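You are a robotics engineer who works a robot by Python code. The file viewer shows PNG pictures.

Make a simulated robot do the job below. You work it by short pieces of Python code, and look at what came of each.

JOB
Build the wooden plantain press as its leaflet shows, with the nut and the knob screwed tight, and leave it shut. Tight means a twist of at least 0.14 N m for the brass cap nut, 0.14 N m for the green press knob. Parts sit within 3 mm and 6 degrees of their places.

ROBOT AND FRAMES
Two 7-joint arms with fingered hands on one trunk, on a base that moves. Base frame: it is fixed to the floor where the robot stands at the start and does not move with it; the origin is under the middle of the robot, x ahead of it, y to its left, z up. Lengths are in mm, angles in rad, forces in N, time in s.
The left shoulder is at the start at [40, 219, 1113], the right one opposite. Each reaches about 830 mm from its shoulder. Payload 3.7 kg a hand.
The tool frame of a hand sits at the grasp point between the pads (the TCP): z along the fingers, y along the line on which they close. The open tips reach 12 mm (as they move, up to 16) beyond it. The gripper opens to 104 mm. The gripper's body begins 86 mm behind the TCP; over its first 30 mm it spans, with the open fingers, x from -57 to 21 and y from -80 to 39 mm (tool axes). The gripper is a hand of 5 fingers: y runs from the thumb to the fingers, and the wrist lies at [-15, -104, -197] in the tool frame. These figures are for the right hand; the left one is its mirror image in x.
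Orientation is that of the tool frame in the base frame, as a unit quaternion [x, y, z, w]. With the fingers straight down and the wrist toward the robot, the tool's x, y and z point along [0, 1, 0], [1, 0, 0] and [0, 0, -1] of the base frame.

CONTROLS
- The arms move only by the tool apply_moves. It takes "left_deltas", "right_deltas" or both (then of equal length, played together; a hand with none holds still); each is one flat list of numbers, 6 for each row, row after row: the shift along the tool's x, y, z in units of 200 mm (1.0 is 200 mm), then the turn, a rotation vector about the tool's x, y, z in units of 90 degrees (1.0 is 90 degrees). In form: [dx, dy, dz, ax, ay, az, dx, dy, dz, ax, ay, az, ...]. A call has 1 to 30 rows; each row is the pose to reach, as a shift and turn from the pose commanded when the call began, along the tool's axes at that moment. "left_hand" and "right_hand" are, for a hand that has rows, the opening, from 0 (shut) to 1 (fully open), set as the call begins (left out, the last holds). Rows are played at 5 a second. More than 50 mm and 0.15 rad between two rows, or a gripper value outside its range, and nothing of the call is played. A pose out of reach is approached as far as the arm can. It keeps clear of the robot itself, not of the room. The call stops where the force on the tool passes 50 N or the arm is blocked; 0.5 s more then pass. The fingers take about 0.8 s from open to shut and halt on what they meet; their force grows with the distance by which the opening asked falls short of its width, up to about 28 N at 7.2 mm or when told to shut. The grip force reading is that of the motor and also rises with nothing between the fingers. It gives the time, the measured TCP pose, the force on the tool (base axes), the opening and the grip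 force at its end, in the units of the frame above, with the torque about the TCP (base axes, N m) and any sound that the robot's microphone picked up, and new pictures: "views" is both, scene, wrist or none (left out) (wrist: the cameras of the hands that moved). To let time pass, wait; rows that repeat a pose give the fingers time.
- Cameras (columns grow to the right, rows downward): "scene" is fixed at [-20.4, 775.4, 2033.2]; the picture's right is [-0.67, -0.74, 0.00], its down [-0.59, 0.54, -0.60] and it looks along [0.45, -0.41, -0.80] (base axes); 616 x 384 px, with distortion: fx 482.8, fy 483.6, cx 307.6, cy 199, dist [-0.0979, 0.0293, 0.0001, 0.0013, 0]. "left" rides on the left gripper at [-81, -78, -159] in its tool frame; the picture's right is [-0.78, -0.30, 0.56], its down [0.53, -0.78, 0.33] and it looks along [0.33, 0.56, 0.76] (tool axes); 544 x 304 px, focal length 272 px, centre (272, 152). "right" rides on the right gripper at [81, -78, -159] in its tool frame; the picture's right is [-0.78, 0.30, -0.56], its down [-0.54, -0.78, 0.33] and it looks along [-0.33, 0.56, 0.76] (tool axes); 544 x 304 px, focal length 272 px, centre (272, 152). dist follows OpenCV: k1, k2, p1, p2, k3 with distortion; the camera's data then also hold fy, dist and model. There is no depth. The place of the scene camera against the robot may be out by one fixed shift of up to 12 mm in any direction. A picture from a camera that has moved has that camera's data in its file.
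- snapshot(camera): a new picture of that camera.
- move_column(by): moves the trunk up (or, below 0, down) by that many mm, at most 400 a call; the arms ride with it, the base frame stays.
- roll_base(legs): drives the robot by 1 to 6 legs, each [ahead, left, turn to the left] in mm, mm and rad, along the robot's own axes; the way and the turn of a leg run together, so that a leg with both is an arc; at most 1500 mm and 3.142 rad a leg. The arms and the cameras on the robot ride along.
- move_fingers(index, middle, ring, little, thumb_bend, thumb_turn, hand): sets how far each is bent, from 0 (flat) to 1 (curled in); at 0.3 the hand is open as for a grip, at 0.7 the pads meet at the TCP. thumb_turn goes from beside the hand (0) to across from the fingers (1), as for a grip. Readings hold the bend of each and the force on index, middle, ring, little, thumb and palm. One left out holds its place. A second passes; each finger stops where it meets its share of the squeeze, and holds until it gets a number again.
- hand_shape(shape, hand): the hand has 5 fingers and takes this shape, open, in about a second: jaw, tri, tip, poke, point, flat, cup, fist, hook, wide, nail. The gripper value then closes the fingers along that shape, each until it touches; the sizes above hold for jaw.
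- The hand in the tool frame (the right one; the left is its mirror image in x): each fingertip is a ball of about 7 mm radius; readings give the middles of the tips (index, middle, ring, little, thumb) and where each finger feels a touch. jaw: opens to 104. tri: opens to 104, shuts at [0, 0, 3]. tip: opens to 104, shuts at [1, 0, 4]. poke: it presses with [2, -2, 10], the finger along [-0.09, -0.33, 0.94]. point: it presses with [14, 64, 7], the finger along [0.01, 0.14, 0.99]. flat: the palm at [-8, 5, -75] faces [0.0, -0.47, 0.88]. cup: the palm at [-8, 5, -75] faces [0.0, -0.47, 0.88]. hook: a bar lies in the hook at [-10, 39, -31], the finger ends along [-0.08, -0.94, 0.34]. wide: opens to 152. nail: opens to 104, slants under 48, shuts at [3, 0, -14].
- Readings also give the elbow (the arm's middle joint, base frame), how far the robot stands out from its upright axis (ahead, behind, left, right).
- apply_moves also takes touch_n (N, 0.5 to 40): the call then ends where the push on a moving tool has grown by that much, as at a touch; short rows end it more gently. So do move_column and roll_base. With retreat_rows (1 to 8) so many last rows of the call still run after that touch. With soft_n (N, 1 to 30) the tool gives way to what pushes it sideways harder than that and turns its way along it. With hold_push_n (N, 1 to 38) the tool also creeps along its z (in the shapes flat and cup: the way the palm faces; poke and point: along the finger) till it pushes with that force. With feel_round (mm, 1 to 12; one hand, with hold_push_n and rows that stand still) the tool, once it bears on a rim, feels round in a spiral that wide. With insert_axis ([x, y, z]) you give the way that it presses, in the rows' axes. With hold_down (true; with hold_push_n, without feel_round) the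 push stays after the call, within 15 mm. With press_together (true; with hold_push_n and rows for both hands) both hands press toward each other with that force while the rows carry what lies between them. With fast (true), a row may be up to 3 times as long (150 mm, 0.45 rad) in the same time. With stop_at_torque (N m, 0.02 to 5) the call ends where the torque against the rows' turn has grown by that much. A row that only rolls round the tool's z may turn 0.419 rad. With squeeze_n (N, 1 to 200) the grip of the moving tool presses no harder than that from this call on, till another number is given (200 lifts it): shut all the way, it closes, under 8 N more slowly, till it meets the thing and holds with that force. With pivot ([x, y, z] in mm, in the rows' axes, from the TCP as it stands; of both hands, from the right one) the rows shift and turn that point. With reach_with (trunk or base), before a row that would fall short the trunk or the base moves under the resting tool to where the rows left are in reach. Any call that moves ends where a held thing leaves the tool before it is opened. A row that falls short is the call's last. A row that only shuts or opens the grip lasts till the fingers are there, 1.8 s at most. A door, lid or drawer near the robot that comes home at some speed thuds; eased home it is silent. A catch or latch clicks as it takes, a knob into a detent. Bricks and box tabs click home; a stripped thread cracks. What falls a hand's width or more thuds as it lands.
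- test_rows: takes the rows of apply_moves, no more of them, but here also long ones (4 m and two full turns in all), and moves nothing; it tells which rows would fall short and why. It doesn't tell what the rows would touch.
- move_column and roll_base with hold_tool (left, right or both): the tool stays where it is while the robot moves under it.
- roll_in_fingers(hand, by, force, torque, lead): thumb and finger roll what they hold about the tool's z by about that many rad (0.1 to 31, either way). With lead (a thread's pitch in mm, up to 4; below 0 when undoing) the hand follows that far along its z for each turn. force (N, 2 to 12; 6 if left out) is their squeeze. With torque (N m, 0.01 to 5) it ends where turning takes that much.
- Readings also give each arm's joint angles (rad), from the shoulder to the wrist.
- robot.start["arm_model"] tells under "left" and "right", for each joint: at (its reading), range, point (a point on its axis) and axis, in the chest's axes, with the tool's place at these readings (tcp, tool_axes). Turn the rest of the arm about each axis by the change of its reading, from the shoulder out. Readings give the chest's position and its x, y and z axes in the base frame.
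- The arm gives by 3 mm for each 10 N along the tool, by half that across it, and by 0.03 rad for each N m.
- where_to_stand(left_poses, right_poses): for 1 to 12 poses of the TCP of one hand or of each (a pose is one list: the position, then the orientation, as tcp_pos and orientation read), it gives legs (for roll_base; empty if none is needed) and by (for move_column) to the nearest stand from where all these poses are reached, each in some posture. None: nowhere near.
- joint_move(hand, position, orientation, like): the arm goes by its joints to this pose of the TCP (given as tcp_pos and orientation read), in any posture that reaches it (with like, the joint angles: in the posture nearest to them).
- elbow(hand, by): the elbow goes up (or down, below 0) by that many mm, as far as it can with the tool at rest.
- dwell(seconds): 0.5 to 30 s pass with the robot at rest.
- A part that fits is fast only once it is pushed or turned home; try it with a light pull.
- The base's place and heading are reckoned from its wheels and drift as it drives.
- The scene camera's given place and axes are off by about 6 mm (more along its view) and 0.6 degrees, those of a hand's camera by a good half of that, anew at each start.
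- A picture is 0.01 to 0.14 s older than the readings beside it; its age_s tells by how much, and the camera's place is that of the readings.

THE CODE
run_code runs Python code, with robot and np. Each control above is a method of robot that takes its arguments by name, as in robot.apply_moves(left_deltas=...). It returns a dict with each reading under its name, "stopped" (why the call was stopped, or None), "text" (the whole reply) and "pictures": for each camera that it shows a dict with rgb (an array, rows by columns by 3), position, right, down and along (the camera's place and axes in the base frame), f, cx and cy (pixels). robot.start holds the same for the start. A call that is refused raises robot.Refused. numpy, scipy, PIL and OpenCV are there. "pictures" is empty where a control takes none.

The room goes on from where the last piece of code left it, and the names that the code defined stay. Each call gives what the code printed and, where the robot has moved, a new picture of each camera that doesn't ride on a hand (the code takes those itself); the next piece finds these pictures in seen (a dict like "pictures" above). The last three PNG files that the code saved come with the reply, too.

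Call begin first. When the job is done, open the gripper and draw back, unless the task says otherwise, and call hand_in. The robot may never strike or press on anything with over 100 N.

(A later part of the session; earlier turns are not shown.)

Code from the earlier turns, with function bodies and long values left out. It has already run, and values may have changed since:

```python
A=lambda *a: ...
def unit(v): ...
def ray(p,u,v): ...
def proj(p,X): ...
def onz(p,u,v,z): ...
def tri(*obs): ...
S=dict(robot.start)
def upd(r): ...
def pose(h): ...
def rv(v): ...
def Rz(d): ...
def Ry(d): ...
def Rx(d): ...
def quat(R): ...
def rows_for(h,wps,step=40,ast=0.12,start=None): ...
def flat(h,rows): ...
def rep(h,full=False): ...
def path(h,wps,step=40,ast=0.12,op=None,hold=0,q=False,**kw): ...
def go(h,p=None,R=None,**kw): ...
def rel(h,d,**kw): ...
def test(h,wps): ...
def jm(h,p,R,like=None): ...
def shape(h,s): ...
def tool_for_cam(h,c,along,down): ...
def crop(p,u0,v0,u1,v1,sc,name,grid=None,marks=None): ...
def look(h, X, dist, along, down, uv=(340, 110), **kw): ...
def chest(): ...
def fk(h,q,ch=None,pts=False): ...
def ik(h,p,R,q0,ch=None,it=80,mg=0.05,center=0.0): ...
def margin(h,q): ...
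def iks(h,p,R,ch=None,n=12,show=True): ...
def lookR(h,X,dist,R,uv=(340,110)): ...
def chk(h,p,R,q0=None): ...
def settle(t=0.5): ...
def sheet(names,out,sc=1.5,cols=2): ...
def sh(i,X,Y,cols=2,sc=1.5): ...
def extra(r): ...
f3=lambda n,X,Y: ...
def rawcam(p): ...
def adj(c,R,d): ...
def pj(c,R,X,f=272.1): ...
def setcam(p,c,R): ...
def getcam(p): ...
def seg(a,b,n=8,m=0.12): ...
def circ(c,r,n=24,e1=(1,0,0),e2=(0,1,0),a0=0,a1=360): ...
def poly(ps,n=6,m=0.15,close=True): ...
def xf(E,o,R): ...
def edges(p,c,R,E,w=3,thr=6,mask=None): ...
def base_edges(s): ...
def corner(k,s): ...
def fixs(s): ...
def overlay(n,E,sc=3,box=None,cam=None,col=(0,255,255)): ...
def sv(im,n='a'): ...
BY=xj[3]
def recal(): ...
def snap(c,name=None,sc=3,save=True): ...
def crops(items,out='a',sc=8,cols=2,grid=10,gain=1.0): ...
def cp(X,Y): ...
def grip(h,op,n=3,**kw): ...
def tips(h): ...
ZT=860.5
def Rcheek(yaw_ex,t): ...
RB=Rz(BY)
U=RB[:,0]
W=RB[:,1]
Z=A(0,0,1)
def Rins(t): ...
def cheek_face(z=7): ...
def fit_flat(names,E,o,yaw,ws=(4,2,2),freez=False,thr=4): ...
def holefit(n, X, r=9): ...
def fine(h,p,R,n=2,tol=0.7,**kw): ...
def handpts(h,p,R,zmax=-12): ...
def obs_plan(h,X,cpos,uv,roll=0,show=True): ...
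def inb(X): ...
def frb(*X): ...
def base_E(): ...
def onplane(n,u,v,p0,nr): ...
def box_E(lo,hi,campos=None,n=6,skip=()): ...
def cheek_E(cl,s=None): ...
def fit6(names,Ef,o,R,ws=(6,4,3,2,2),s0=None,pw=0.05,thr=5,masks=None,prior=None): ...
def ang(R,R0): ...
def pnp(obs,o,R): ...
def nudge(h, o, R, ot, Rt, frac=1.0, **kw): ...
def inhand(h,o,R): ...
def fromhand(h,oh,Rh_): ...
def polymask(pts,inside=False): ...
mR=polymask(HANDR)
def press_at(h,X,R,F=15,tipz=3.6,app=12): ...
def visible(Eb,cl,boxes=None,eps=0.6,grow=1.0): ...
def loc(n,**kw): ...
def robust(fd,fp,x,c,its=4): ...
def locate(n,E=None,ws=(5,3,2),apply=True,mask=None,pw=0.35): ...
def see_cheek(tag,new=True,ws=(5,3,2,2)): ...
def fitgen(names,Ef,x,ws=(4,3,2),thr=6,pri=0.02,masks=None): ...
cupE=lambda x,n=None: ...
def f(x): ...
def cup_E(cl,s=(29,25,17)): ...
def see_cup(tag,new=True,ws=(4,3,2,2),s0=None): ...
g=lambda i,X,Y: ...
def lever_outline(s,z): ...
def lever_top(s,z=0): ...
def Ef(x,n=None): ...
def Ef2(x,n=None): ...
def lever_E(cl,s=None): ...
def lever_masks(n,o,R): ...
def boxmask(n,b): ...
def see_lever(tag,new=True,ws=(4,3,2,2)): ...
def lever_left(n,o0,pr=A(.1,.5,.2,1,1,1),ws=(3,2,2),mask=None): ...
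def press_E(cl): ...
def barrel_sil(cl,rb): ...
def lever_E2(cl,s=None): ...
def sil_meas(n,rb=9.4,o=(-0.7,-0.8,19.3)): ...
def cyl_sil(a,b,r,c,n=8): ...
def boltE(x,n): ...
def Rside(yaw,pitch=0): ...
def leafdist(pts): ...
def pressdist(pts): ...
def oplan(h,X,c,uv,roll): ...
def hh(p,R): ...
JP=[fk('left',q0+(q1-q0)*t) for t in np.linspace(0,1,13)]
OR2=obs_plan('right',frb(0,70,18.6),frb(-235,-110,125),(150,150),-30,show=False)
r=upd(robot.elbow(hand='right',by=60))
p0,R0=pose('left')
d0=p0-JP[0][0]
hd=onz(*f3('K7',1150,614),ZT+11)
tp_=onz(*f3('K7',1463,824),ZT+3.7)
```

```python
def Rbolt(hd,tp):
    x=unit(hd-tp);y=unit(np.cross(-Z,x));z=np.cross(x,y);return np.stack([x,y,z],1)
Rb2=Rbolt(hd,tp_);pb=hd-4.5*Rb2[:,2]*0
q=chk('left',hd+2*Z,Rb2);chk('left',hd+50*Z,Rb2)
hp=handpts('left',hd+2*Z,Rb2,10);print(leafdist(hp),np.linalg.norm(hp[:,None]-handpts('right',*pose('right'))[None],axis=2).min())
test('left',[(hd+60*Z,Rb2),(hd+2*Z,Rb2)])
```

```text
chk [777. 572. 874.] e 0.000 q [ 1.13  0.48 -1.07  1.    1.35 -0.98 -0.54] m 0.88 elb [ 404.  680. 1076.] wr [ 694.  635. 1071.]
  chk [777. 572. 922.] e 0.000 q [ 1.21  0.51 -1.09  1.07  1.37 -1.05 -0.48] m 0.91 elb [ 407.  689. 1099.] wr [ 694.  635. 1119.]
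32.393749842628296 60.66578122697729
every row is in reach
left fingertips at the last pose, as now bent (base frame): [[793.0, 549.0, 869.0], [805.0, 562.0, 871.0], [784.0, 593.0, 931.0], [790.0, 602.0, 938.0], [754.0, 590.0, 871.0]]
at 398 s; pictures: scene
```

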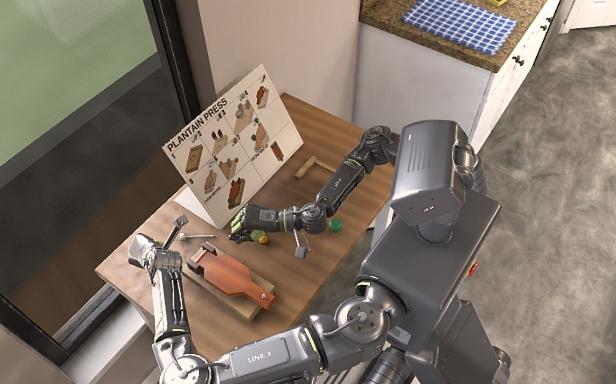

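```python
rel('right',-25*W-10*U+10*Z,step=10)
path('left',[(hd+90*Z+30*W,Rb2),(hd+30*Z,Rb2)],step=15,ast=0.08);settle()
snap('left','K9',save=False);snap('right','K9r',save=False)
BH=A(11.3,13.5,3.65,88.5)
def bolt_E(o,ax,c,parts='sh'):
    # o: centre of head, ax: unit vector toward the tip
    rh,hl,rs,L=BH;e1=unit(np.cross(ax,Z+0.01*U));e2=np.cross(ax,e1);E=[]
    if 's' in parts: E.append(cyl_sil(o+ax*(hl/2+4),o+ax*(hl/2+L-12),rs,c,16))
    if 'h' in parts:
        E.append(cyl_sil(o-ax*hl/2,o+ax*hl/2,rh,c,5))
    if 'e' in parts:
        v=unit((c-o)-ax*((c-o)@ax));s=np.cross(ax,v);front=(c-o)@ax>0
        E.append(circ(o-ax*hl/2,rh,8,v,s,*((-60,75) if front else (120,255))))
        E.append(circ(o+ax*hl/2,rh,8,v,s,*((120,255) if front else (-60,75)))[[0,1,6,7]])
    if 't' in parts:
        v=unit((c-o)-ax*((c-o)@ax));s=np.cross(ax,v);front=(c-o)@ax>0
        E.append(circ(o+ax*(hl/2+L),rs*0.9,3,v,s,*((150,240) if front else (-30,60))))
    return np.vstack(E)
ax=unit(tp_-hd)
crops([('K9',335,215,80,50,bolt_E(hd,ax,getcam('K9')[0],'shet')),('K9r',225,215,80,50,bolt_E(hd,ax,getcam('K9r')[0],'shet'))],sc=5)
```

```text
right t=399 p=[625.6 461.9 967. ] F=[0.5 1.  0.9] M=[-0.01  0.04  0.02] op=0.0 ff=0.0 [0.0, 0.1, 0.1, 0.0, 0.0, 0.0] stop=None
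left t=404 p=[778.1 574.2 901.9] F=[ 0.7 -0.6 -0.9] M=[ 0.01 -0.01 -0.01] op=40.6 ff=0.1 [0.0, 0.1, 0.1, 0.0, 0.0, 0.0] stop=None
at 405 s; pictures: scene, a.png
```

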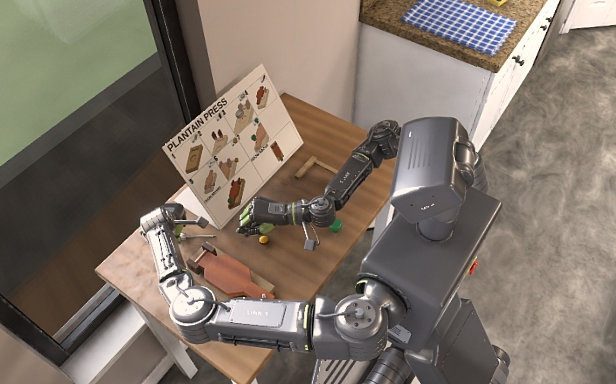

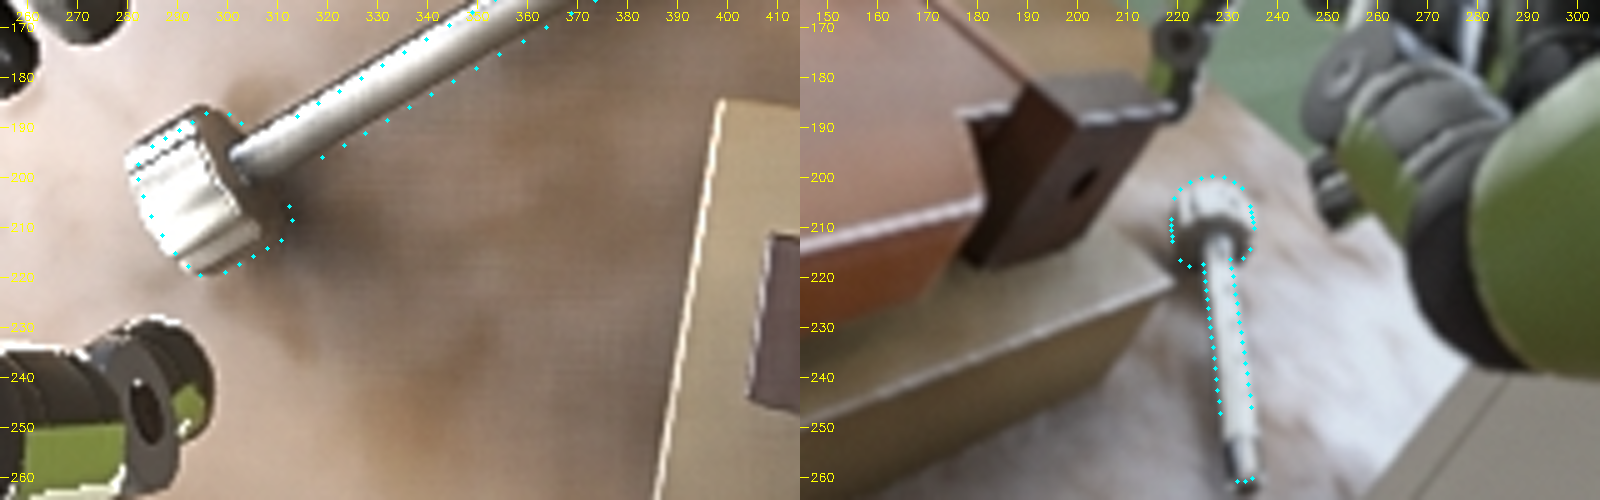

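```python
def lyingE(x,n):
    global BH
    BH=A(x[3],x[4],3.65,88.5);sl=(x[3]-3.65)/(88.5+x[4])
    ax=unit([np.cos(np.radians(x[2])),np.sin(np.radians(x[2])),-sl]);o=A(x[0],x[1],ZT+x[3]-sl*x[4]/2)
    return bolt_E(o,ax,getcam(n)[0],'shet')
y0=np.degrees(np.arctan2(ax[1],ax[0]))
xb=fitgen(['K9'],lyingE,[hd[0]+0.5,hd[1]+0.3,y0,11.3,13],ws=(3,2,2))
xb8=fitgen(['K8'],lyingE,xb,ws=(3,2,2))
crops([('K9',300,200,32,28,lyingE(xb,'K9')),('K9',440,130,32,28,lyingE(xb,'K9')),('K8',385,205,32,28,lyingE(xb8,'K8')),('K8',478,266,32,28,lyingE(xb8,'K8'))],sc=11)
```

```text
fitgen [ 779.29  571.33 -128.42   10.58   15.73] med 0.25 inl 30/36
fitgen [ 779.42  571.29 -128.8    10.39   11.83] med 0.15 inl 35/40
at 405 s; pictures: a.png
```

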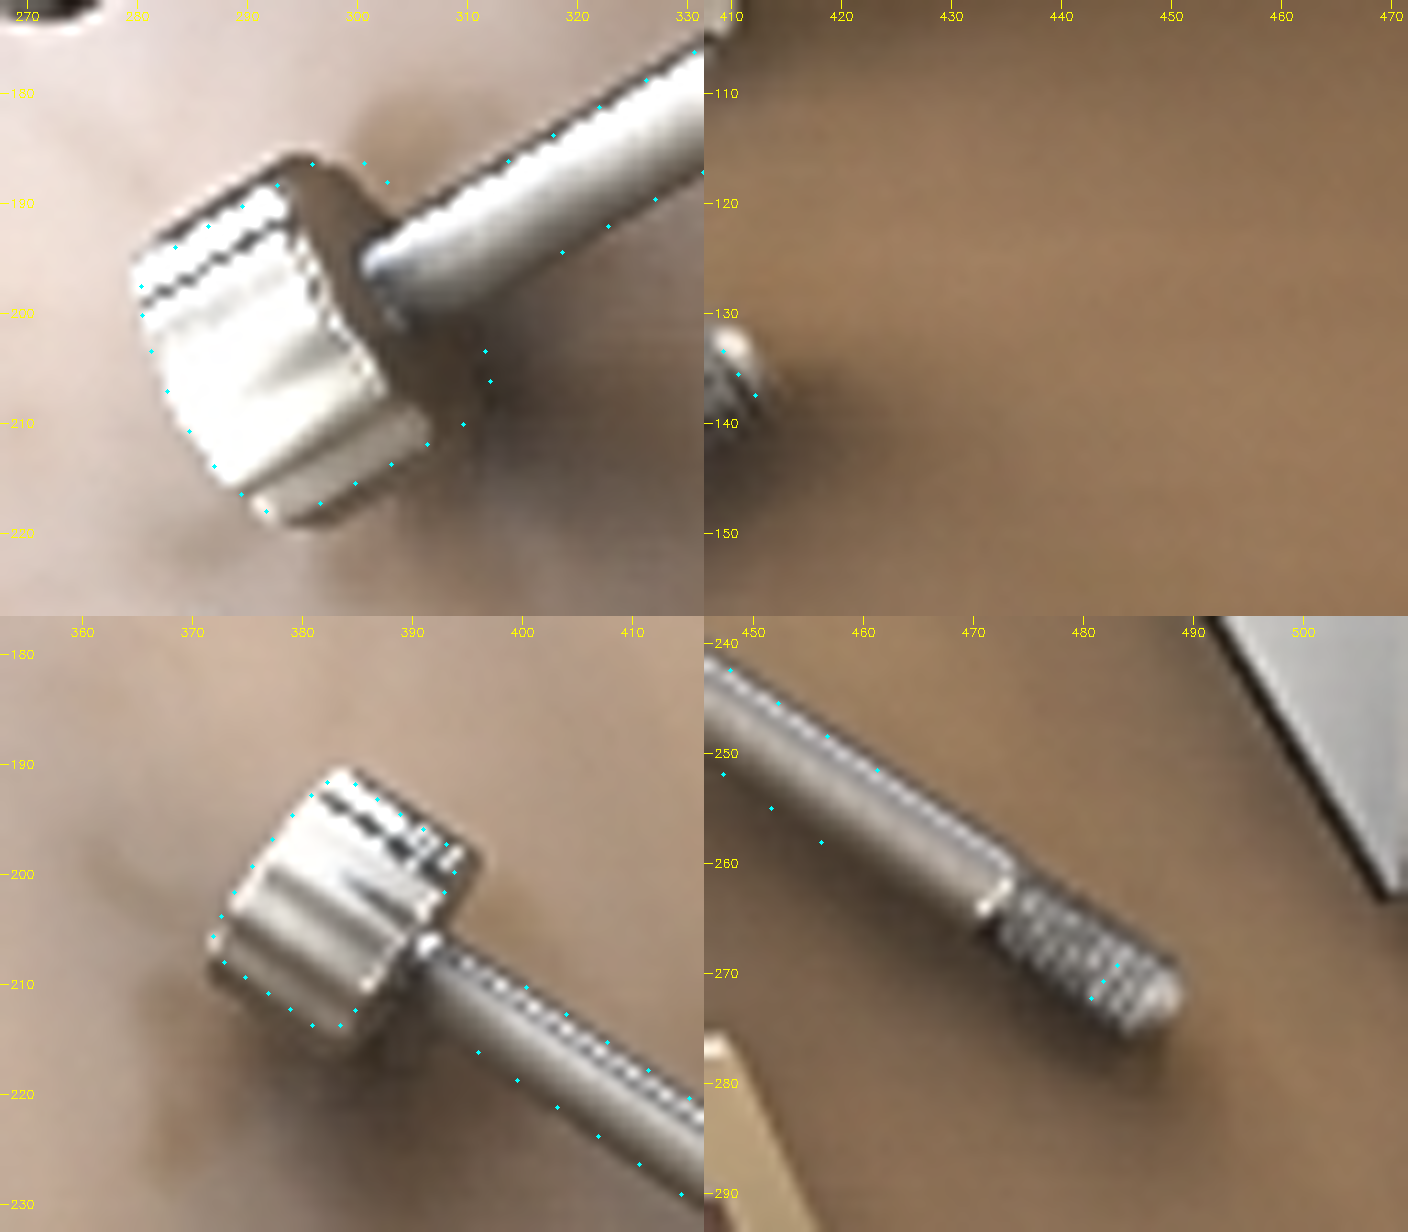

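```python
BH=A(11.3,13.3,3.65,88.7)
ax=unit([np.cos(np.radians(-128.5)),np.sin(np.radians(-128.5)),-0.075]);hd=A(780.0,572.2,ZT+10.8)
Rb2=Rbolt(hd,hd+ax)
p,R=pose('left');tgt=hd-1.5*Rb2[:,2]+1.5*Rb2[:,1]
go('left',tgt+10*Z,Rb2,step=5)
rel('left',-16*Z,step=1.2,touch_n=2);rel('left',0.4*Z,q=True)
snap('left','K10',save=False)
xb=fitgen(['K10'],lambda x,n:lyingE(np.r_[x,11.3,13.3],n),[780,572.2,-128.5],ws=(3,2,2),masks={'K10':polymask([(240,226),(300,222),(300,260),(240,260)])})
p,R=pose('left');print('head in tool',R.T@(A(xb[0],xb[1],ZT+10.8)-p),S['left_fingertips'])
crops([('K10',285,195,60,50,np.vstack([lyingE(np.r_[xb,11.3,13.3],'K10')[:,:3],tips('left')[[0,1,4]]]))],sc=9,cols=1)
```

```text
left t=406 p=[780.9 570.8 881.4] F=[ 0.  -0.5  0.1] M=[ 0.03 -0.06 -0.01] op=40.6 ff=0.1 [0.1, 0.0, 0.0, 0.0, 0.1, 0.1] stop=None
   >> stopped in row 11 (left hand): the force on the tool changed by as much as was asked; the commanded pose now lies on the row's line, as far along as the tool got
left t=409 p=[780.1 570.3 872.5] F=[-0.6  0.4  1.3] M=[-0.06  0.    0.  ] op=41.4 ff=0.0 [1.4, 0.1, 0.0, 0.0, 0.1, 0.0] stop=stopped in row 11 (left hand): the force on the tool changed by as much as was asked; the commanded pose now lies on the row's line, as far along as the tool got
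fitgen [ 779.13  570.98 -127.87] med 0.09 inl 33/38
head in tool [ 0.44 -0.81  2.24] [[-9.5, 27.8, 4.2], [9.4, 28.0, 4.1], [24.9, -7.3, -55.6], [37.3, -7.9, -62.1], [-0.1, -28.7, 2.9]]
at 409 s; pictures: scene, a.png
```

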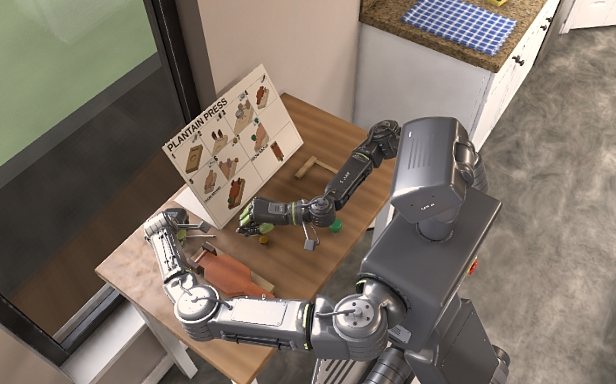

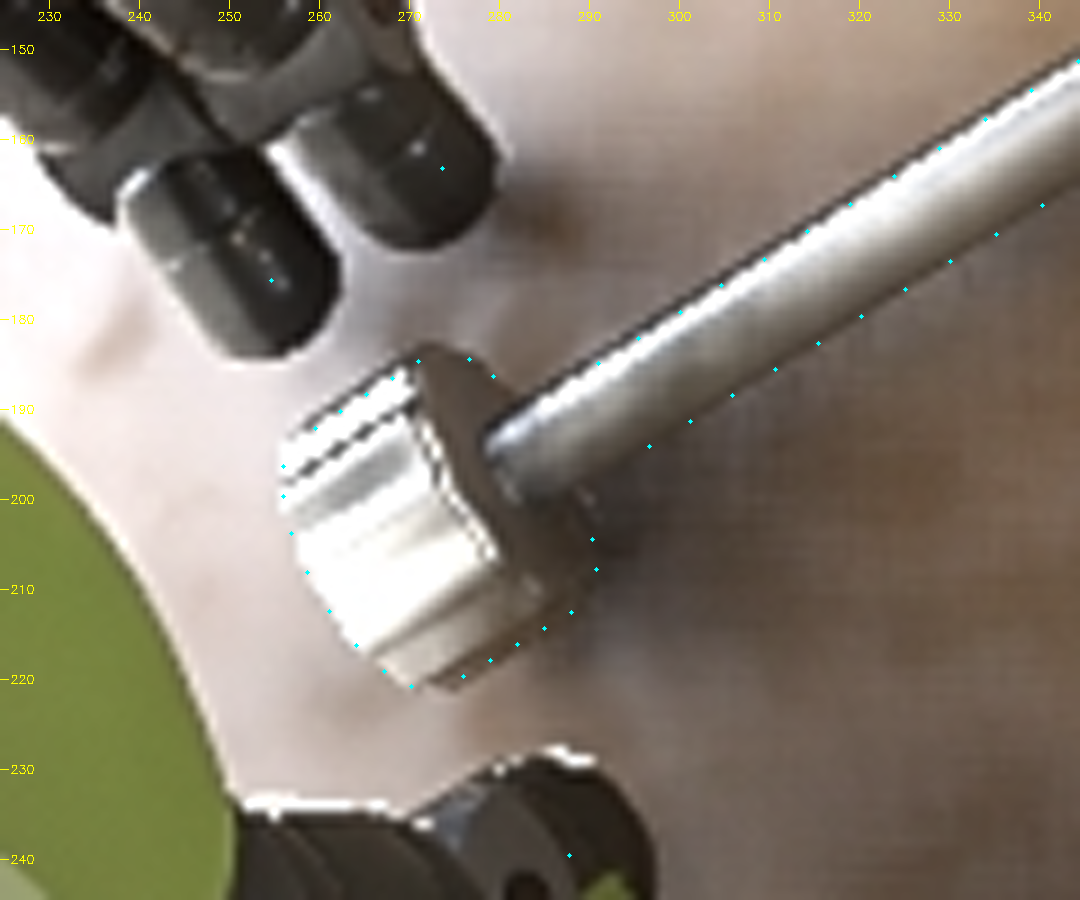

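```python
grip('left',0.0,n=8,squeeze_n=6);rep('left');print(S['left_fingertips'],S['left_touch'])
grip('left',0.0,n=3,squeeze_n=10);rep('left');print(S['left_fingertips'],S['left_touch'])
snap('left','K11',save=False)
rel('left',15*Z,step=2.5,hold=3);print(S['left_mean force'],S['left_touch'])
snap('left','K12',save=False);settle(6);snap('left','K13',save=False);rep('left');print(S['left_fingertips'],S['left_touch'])
snap('right','K13r',save=False)
crops([(n,335,170,85,70) for n in ('K11','K12','K13')]+[('K13r',225,215,85,70)],sc=4)
```

```text
left t=413 p=[779.4 570.2 873.7] F=[0.4 0.  2.4] M=[-0.01  0.    0.01] op=11.4 ff=6.1 [9.5, 0.3, 0.0, 0.1, 6.6, 0.0] stop=None
[[-10.4, 13.0, 5.4], [9.2, 8.1, 2.2], [25.2, -4.3, -64.8], [36.3, -6.6, -70.3], [1.3, -18.0, 3.2]] [[-10.1, 9.9, 6.6], None, None, None, [0.0, -14.1, 2.8]]
left t=413 p=[780.  569.9 873.8] F=[-0.3  0.9  3. ] M=[-0.05  0.01  0.  ] op=10.6 ff=10.0 [13.5, 0.9, 0.0, 0.1, 10.0, 0.1] stop=None
[[-9.3, 12.3, 5.0], [9.1, 5.9, 1.5], [25.2, -4.3, -64.8], [37.1, -6.0, -70.5], [1.3, -18.0, 3.2]] [[-9.9, 10.4, 5.3], [2.7, 4.6, 1.9], None, None, [0.2, -12.5, 3.0]]
left t=415 p=[781.1 568.5 888.8] F=[ 0.1  0.6 -0.1] M=[ 0.02 -0.05  0.01] op=10.2 ff=10.3 [9.5, 0.1, 0.0, 0.1, 9.4, 0.1] stop=None
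[-0.02, -0.26, -0.57] [[-9.5, 9.0, 5.0], None, None, None, [-0.9, -12.4, 3.0]]
left t=421 p=[781.1 568.5 888.7] F=[ 0.2 -0.2 -1.9] M=[ 0.   -0.03  0.  ] op=11.1 ff=10.0 [8.0, 2.7, 0.1, 0.1, 8.0, 0.1] stop=None
[[-9.2, 13.3, 4.8], [9.1, 5.9, 1.5], [25.2, -4.3, -64.8], [37.1, -6.0, -70.5], [0.5, -16.4, 4.0]] [[-7.7, 7.8, 3.7], [4.0, 2.6, 4.8], None, None, [0.3, -12.2, 1.3]]
at 421 s; pictures: scene, a.png
```

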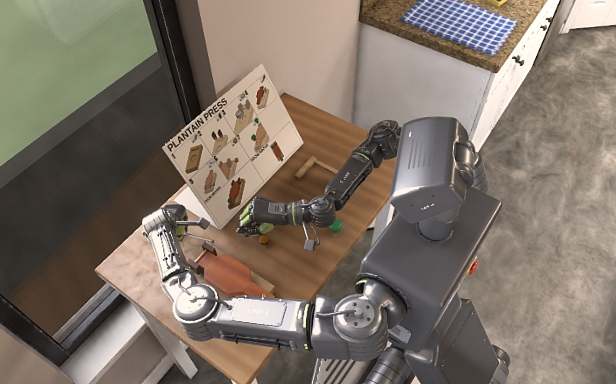

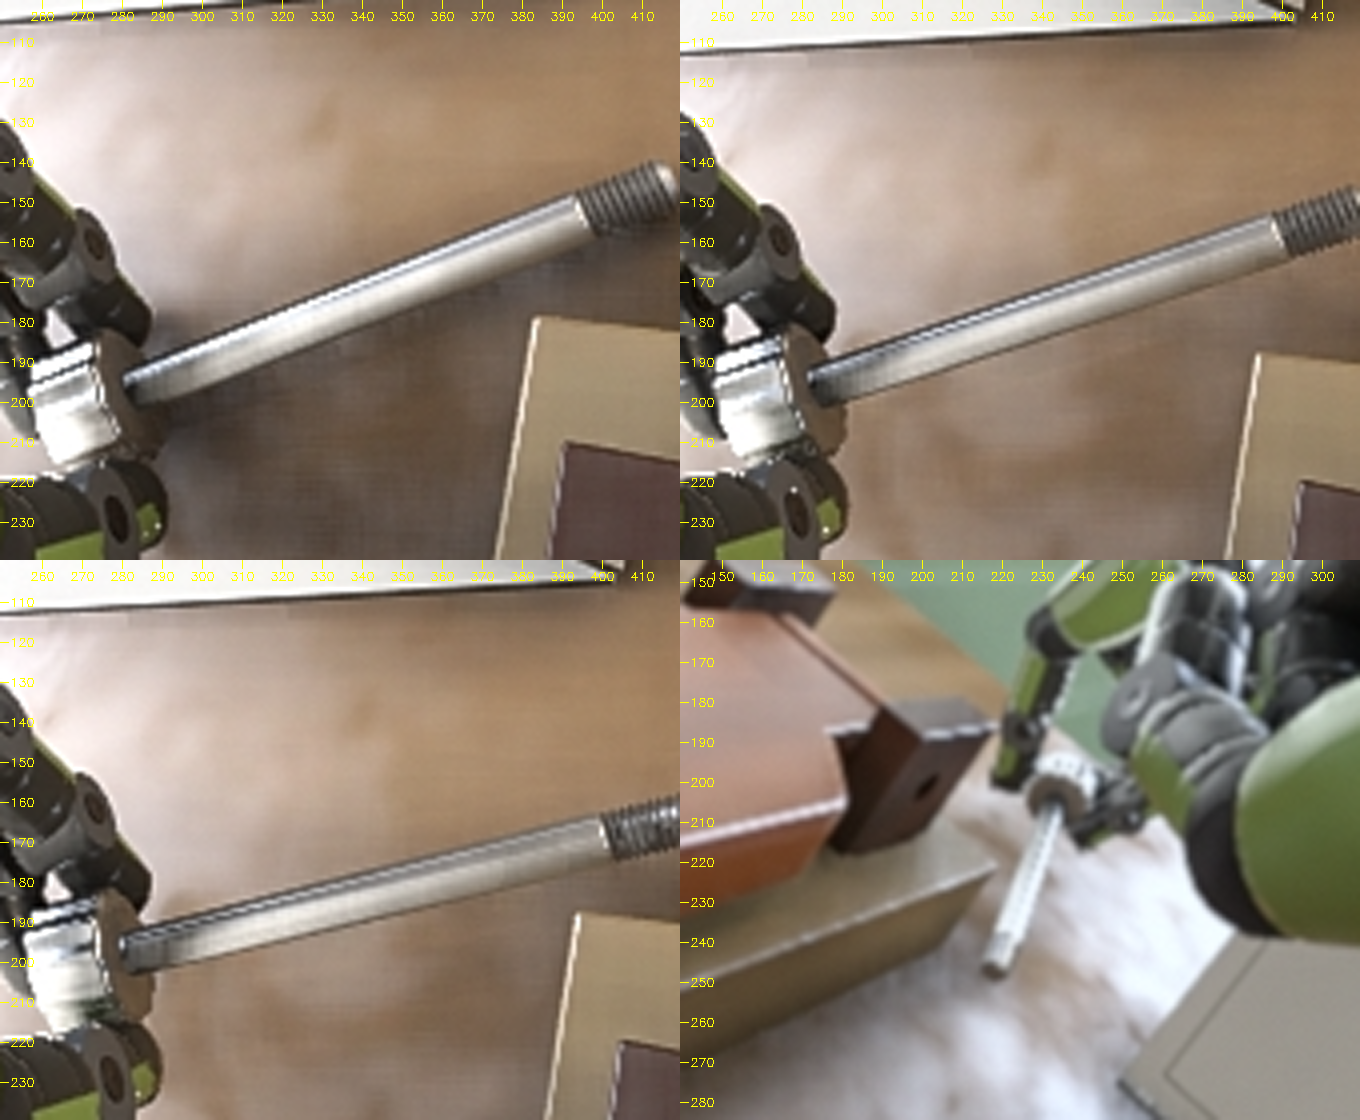

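```python
rel('left',-18*Z,step=2,touch_n=2)
grip('left',0.4,n=5);rel('left',25*Z,step=6)
shape('left','tip');grip('left',0.4,n=4);settle(1.5)
snap('left','K14');print(S['left_fingertips'])
```

```text
>> stopped in row 9 (left hand): the force on the tool changed by as much as was asked; the commanded pose now lies on the row's line, as far along as the tool got
left t=424 p=[780.7 569.  874.3] F=[ 0.4 -0.7  1.1] M=[ 0.01 -0.01  0.02] op=11.0 ff=9.3 [9.4, 0.8, 0.0, 0.0, 9.0, 0.1] stop=stopped in row 9 (left hand): the force on the tool changed by as much as was asked; the commanded pose now lies on the row's line, as far along as the tool got
left t=427 p=[781.5 570.3 897.9] F=[-0.2 -0.4 -0.4] M=[ 0.01  0.02 -0.03] op=41.5 ff=0.0 [0.0, 0.1, 0.0, 0.1, 0.0, 0.0] stop=None
[[0.4, 29.3, 4.4], [8.8, -3.0, -46.3], [25.8, -7.0, -56.2], [35.7, -9.3, -62.2], [-0.4, -28.9, 3.3]]
at 432 s; pictures: scene, K14.png
```

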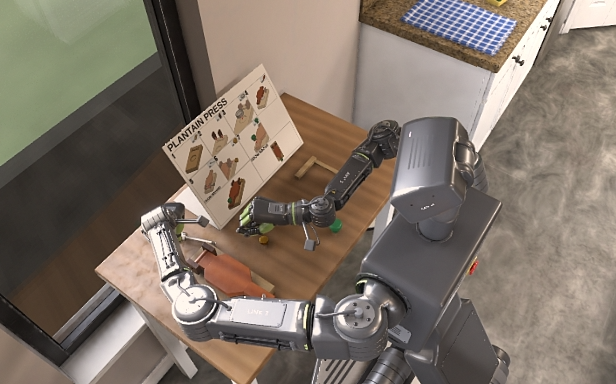

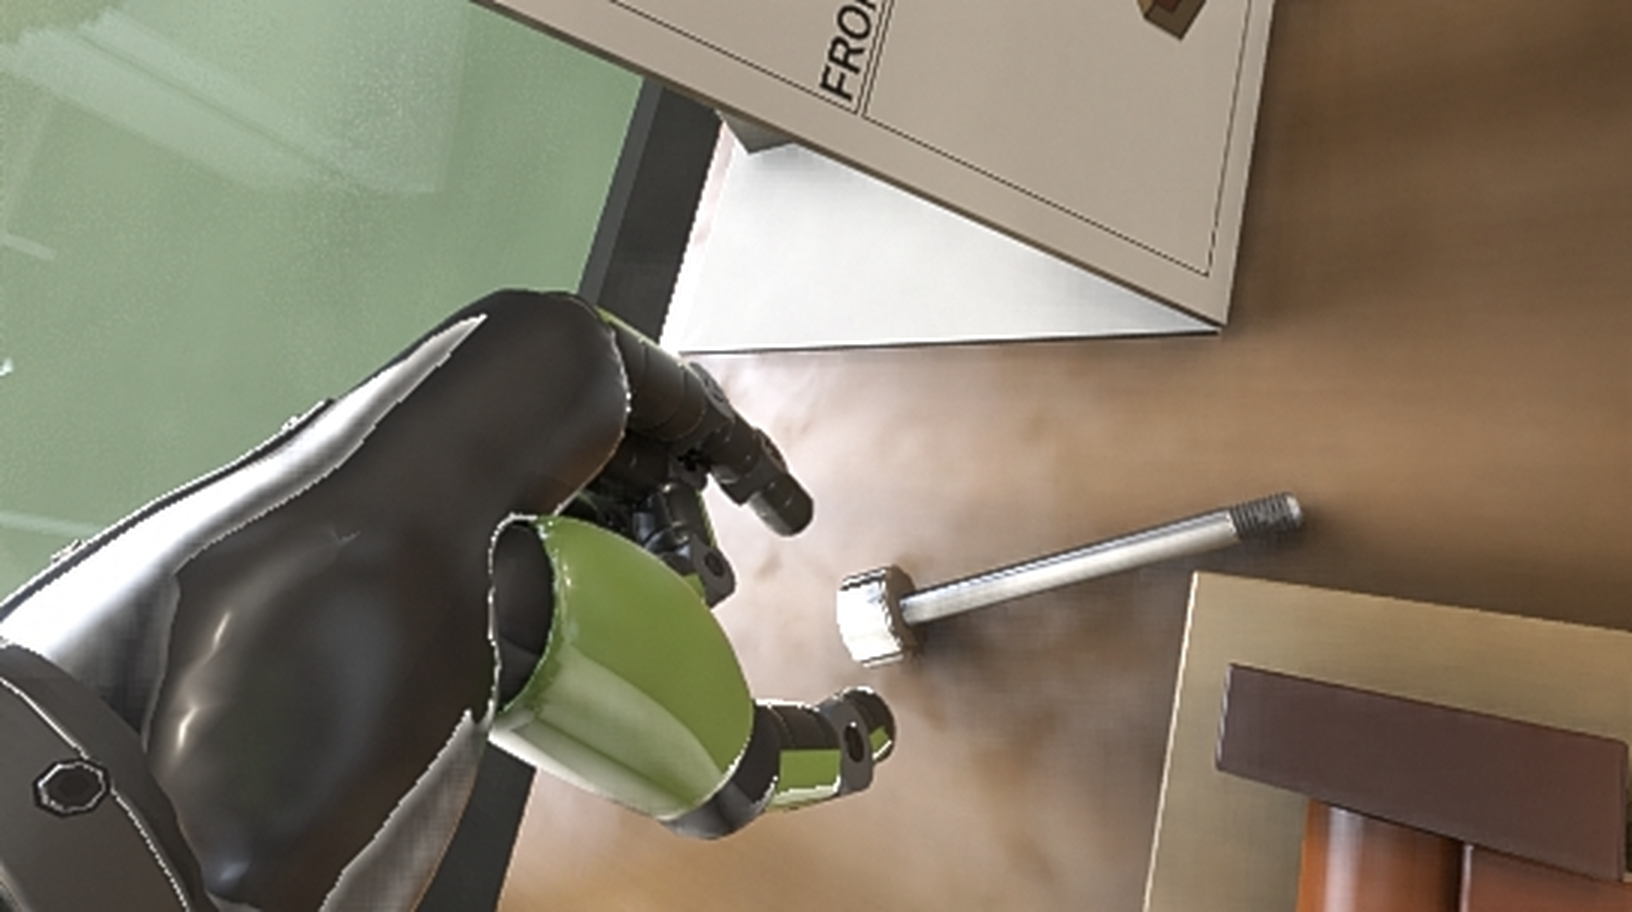

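```python
hd=onz(*f3('K14',873,614),ZT+10.8);tp_=onz(*f3('K14',1297,511),ZT+3.7);y0=np.degrees(np.arctan2(*(tp_-hd)[[1,0]]));print(hd,y0)
mT=polymask([(240,228),(300,224),(305,260),(240,260)])
xb=fitgen(['K14'],lambda x,n:lyingE(np.r_[x,11.3,13.3],n),[hd[0],hd[1],y0],ws=(3,2,2),masks={'K14':mT})
ax=unit([np.cos(np.radians(xb[2])),np.sin(np.radians(xb[2])),-0.075]);hd=A(xb[0],xb[1],ZT+10.8);Rb2=Rbolt(hd,hd+ax)
hp=handpts('left',hd,Rb2,10);print('leaf',leafdist(hp));chk('left',hd,Rb2)
go('left',hd+12*Z+1*Rb2[:,1],Rb2,step=5,touch_n=3);settle()
snap('left','K15',save=False)
xb=fitgen(['K15'],lambda x,n:lyingE(np.r_[x,11.3,13.3],n),xb,ws=(3,2,2),masks={'K15':mT})
p,R=pose('left');print('head in tool',R.T@(A(xb[0],xb[1],ZT+10.8)-p),S['left_fingertips'])
crops([('K15',285,195,60,50,np.vstack([lyingE(np.r_[xb,11.3,13.3],'K15')[:,:3],tips('left')[[0,4]]]))],sc=9,cols=1)
```

```text
[781.24 568.04 871.3 ] -144.37081816697497
fitgen [ 777.93  567.56 -143.26] med 0.58 inl 27/53
leaf 31.40952363879228
  chk [778. 568. 871.] e 0.000 q [ 1.12  0.37 -0.91  0.78  1.42 -1.14 -1.01] m 0.75 elb [ 422.  651. 1076.] wr [ 716.  651. 1069.]
left t=433 p=[777.4 567.2 882.5] F=[0.2 0.7 0.2] M=[ 0.   -0.03  0.02] op=41.5 ff=0.1 [0.0, 0.0, 0.1, 0.1, 0.1, 0.0] stop=None
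fitgen [ 779.5   568.1  -141.96] med 0.41 inl 29/48
head in tool [ 1.33  0.83 11.52] [[0.4, 29.3, 4.4], [8.8, -3.0, -46.3], [25.8, -7.0, -56.2], [36.7, -9.6, -60.2], [-0.4, -28.9, 3.3]]
at 433 s; pictures: scene, a.png
```

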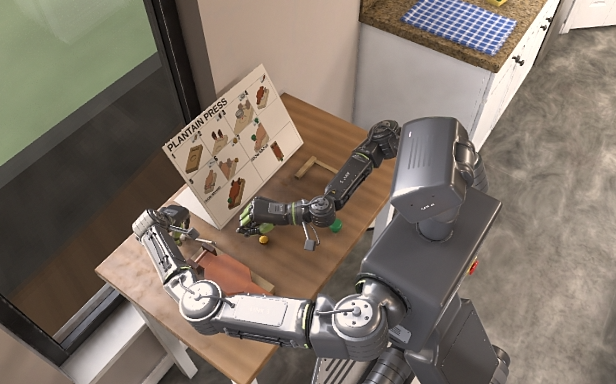

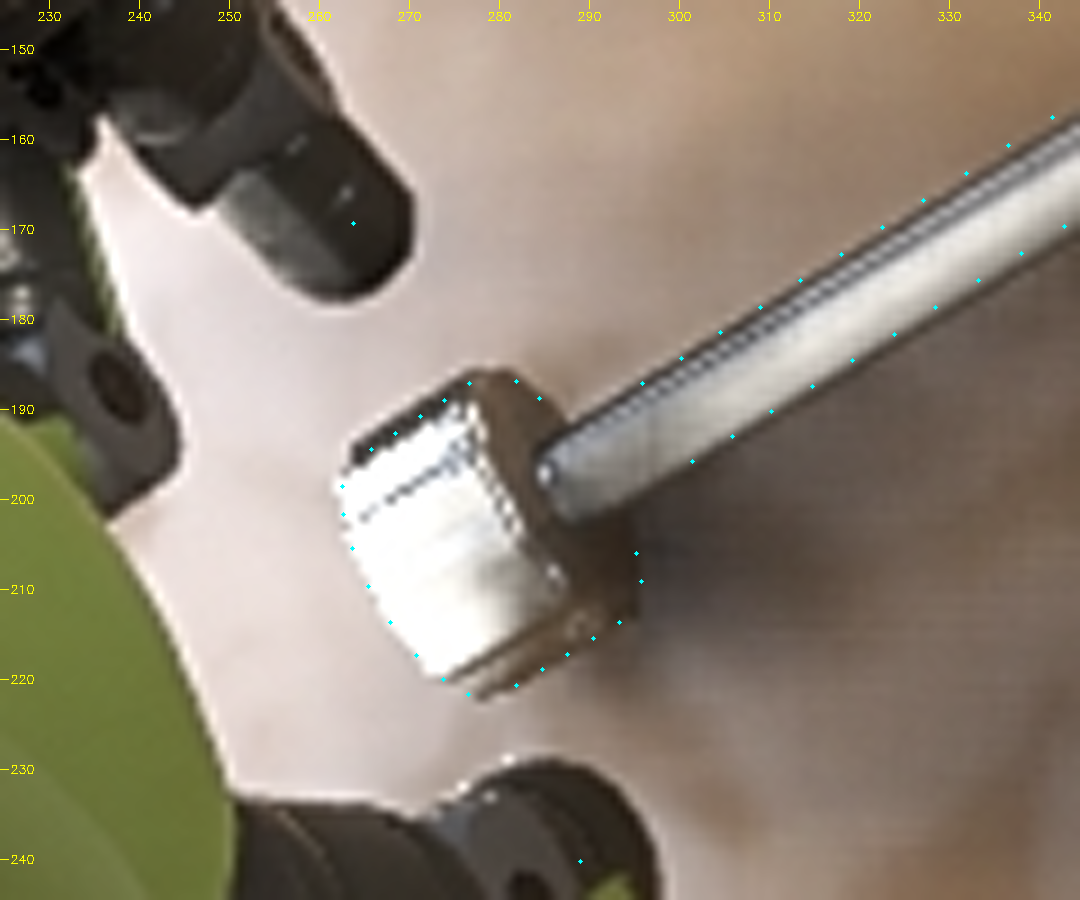

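```python
p,R=pose('left')
rel('left',-1.0*R[:,0]+1.0*R[:,1],q=True)
rel('left',-14*Z,step=1.2,touch_n=2);rel('left',1.0*Z,q=True)
grip('left',0.0,n=8,squeeze_n=6);rep('left');print(S['left_fingertips'],S['left_touch'])
grip('left',0.0,n=3,squeeze_n=12);rep('left');print(S['left_fingertips'],S['left_touch'])
snap('left','K16',save=False)
rel('left',15*Z,step=2.5,hold=3);print(S['left_mean force'],S['left_touch'])
snap('left','K17',save=False);settle(6);snap('left','K18',save=False);rep('left');print(S['left_fingertips'],S['left_touch'])
snap('right','K18r',save=False)
crops([(n,335,170,90,70) for n in ('K16','K17','K18')]+[('K18r',225,215,90,70)],sc=4)
```

```text
>> stopped in row 12 (left hand): the force on the tool changed by as much as was asked; the commanded pose now lies on the row's line, as far along as the tool got
left t=437 p=[778.1 567.1 872.3] F=[-0.8  0.   1.6] M=[0.03 0.03 0.06] op=42.1 ff=0.1 [0.0, 0.0, 0.0, 0.1, 1.2, 0.0] stop=stopped in row 12 (left hand): the force on the tool changed by as much as was asked; the commanded pose now lies on the row's line, as far along as the tool got
left t=440 p=[779.  565.2 874.3] F=[-0.9  0.8 -0.1] M=[ 0.01 -0.02 -0.01] op=17.8 ff=6.4 [5.5, 0.1, 0.0, 0.0, 5.7, 0.0] stop=None
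[[-0.8, 18.7, 4.9], [8.5, -3.1, -57.8], [24.6, -5.2, -64.9], [37.6, -6.1, -71.1], [0.2, -14.5, 3.6]] [[-0.3, 12.5, 4.8], None, None, None, [0.9, -8.4, 2.8]]
left t=441 p=[779.  565.2 874. ] F=[-0.1  0.  -0.1] M=[ 0.01  0.03 -0.02] op=19.2 ff=12.2 [11.7, 0.0, 0.0, 0.0, 11.6, 0.0] stop=None
[[-0.8, 18.7, 4.9], [8.5, -3.1, -57.8], [24.5, -3.5, -65.1], [36.4, -6.6, -70.2], [0.1, -13.6, 2.9]] [[-0.1, 13.5, 4.2], None, None, None, [0.6, -8.3, 3.4]]
left t=443 p=[778. 565. 889.] F=[ 0.  -0.3 -0.7] M=[ 0.01 -0.03  0.  ] op=19.2 ff=12.2 [11.7, 0.0, 0.0, 0.1, 11.7, 0.0] stop=None
[0.14, 0.12, -0.63] [[0.0, 14.1, 4.1], None, None, None, [0.1, -8.5, 3.3]]
left t=449 p=[778.  564.9 889. ] F=[-1.   0.2 -0.5] M=[ 0.02 -0.05  0.  ] op=17.3 ff=12.2 [10.9, 0.1, 0.0, 0.0, 10.9, 0.1] stop=None
[[-0.8, 18.7, 4.9], [8.5, -1.5, -58.8], [26.3, -3.0, -65.3], [37.4, -6.1, -70.8], [0.1, -13.6, 2.9]] [[0.3, 13.6, 3.4], None, None, None, [0.0, -9.0, 3.2]]
at 449 s; pictures: scene, a.png
```

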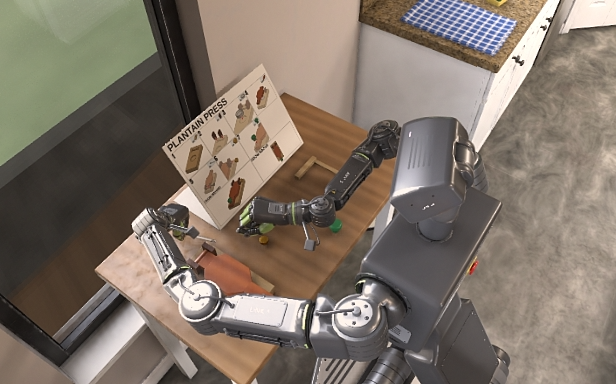

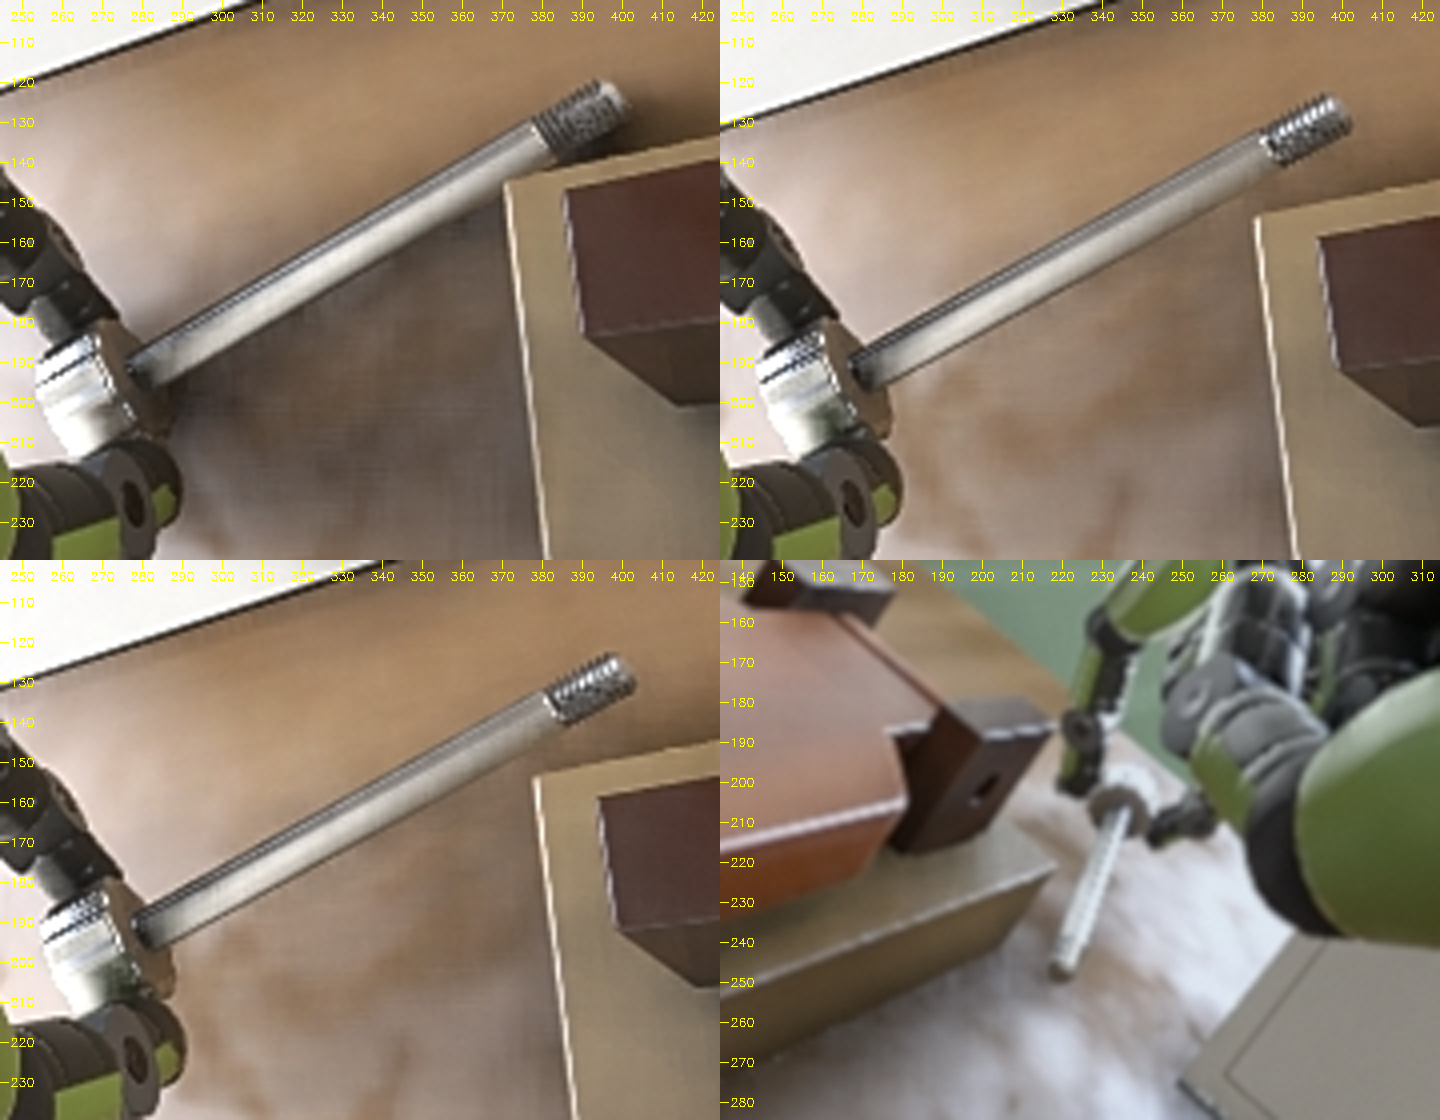

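```python
p,R=pose('left');yaw0=np.degrees(np.arctan2(R[1,0],R[0,0]))-BY;print(inb(p),yaw0)
Rend=Rz(90-yaw0)@R
Rend=rv(-U*np.radians(6.5))@Rend if (rv(-U*np.radians(6.5))@Rend)[2,0]<Rend[2,0] else rv(U*np.radians(6.5))@Rend
print(Rend[:,0]@RB)
wps=[(frb(126,-22,14),R),(frb(122,50,18),Rz(30)@R),(frb(70,138,22),Rend),(frb(0,146,22),Rend)]
rows=rows_for('left',wps,12,0.06)
print(min(pressdist(A([pp-t*RR[:,0] for t in (0,50,96)])) for pp,RR in rows),min(leafdist(np.vstack([handpts('left',pp,RR,10),pp-96*RR[:,0]])) for pp,RR in rows))
chk('left',*wps[-1])
path('left',wps,step=10,ast=0.05);rep('left',True);print(S['left_touch'])
settle();snap('left','K19');snap('right','K19r')
```

```text
[110.36 -36.44  -0.34] 23.98901906701539
[ 0.    1.   -0.04]
9.95208358861435 33.765742063537274
  chk [631. 719. 911.] e 0.000 q [ 1.04  1.15 -1.17  1.73  0.99 -0.96  0.7 ] m 0.78 elb [ 242.  798. 1128.] wr [ 524.  719. 1108.]
left t=457 p=[631.6 719.6 911.7] F=[-0.1 -0.2 -0.2] M=[ 0.    0.01 -0.02] op=17.0 ff=12.0 [11.1, 0.0, 0.0, 0.0, 11.1, 0.1] stop=None
left t=457 p=[631.6 719.6 911.7] F=[-0.1 -0.2 -0.2] M=[ 0.    0.01 -0.02] op=17.0 ff=12.0 [11.1, 0.0, 0.0, 0.0, 11.1, 0.1] stop=None
  R cols [[-0.223, 0.974, -0.044], [0.975, 0.223, -0.001], [0.009, -0.043, -0.999]] 
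  q [1.529, 1.161, -1.773, 1.744, 1.061, -0.813, 0.843] elb [250.6, 803.7, 1177.3] 
  tips [[-0.7, 18.1, 4.5], [8.5, -1.5, -58.8], [26.3, -3.0, -65.3], [37.4, -6.1, -70.8], [-1.8, -13.5, 2.9]]
[[-0.7, 12.5, 4.0], None, None, None, [-1.0, -9.5, 2.5]]
at 458 s; pictures: scene, K19.png, K19r.png
```

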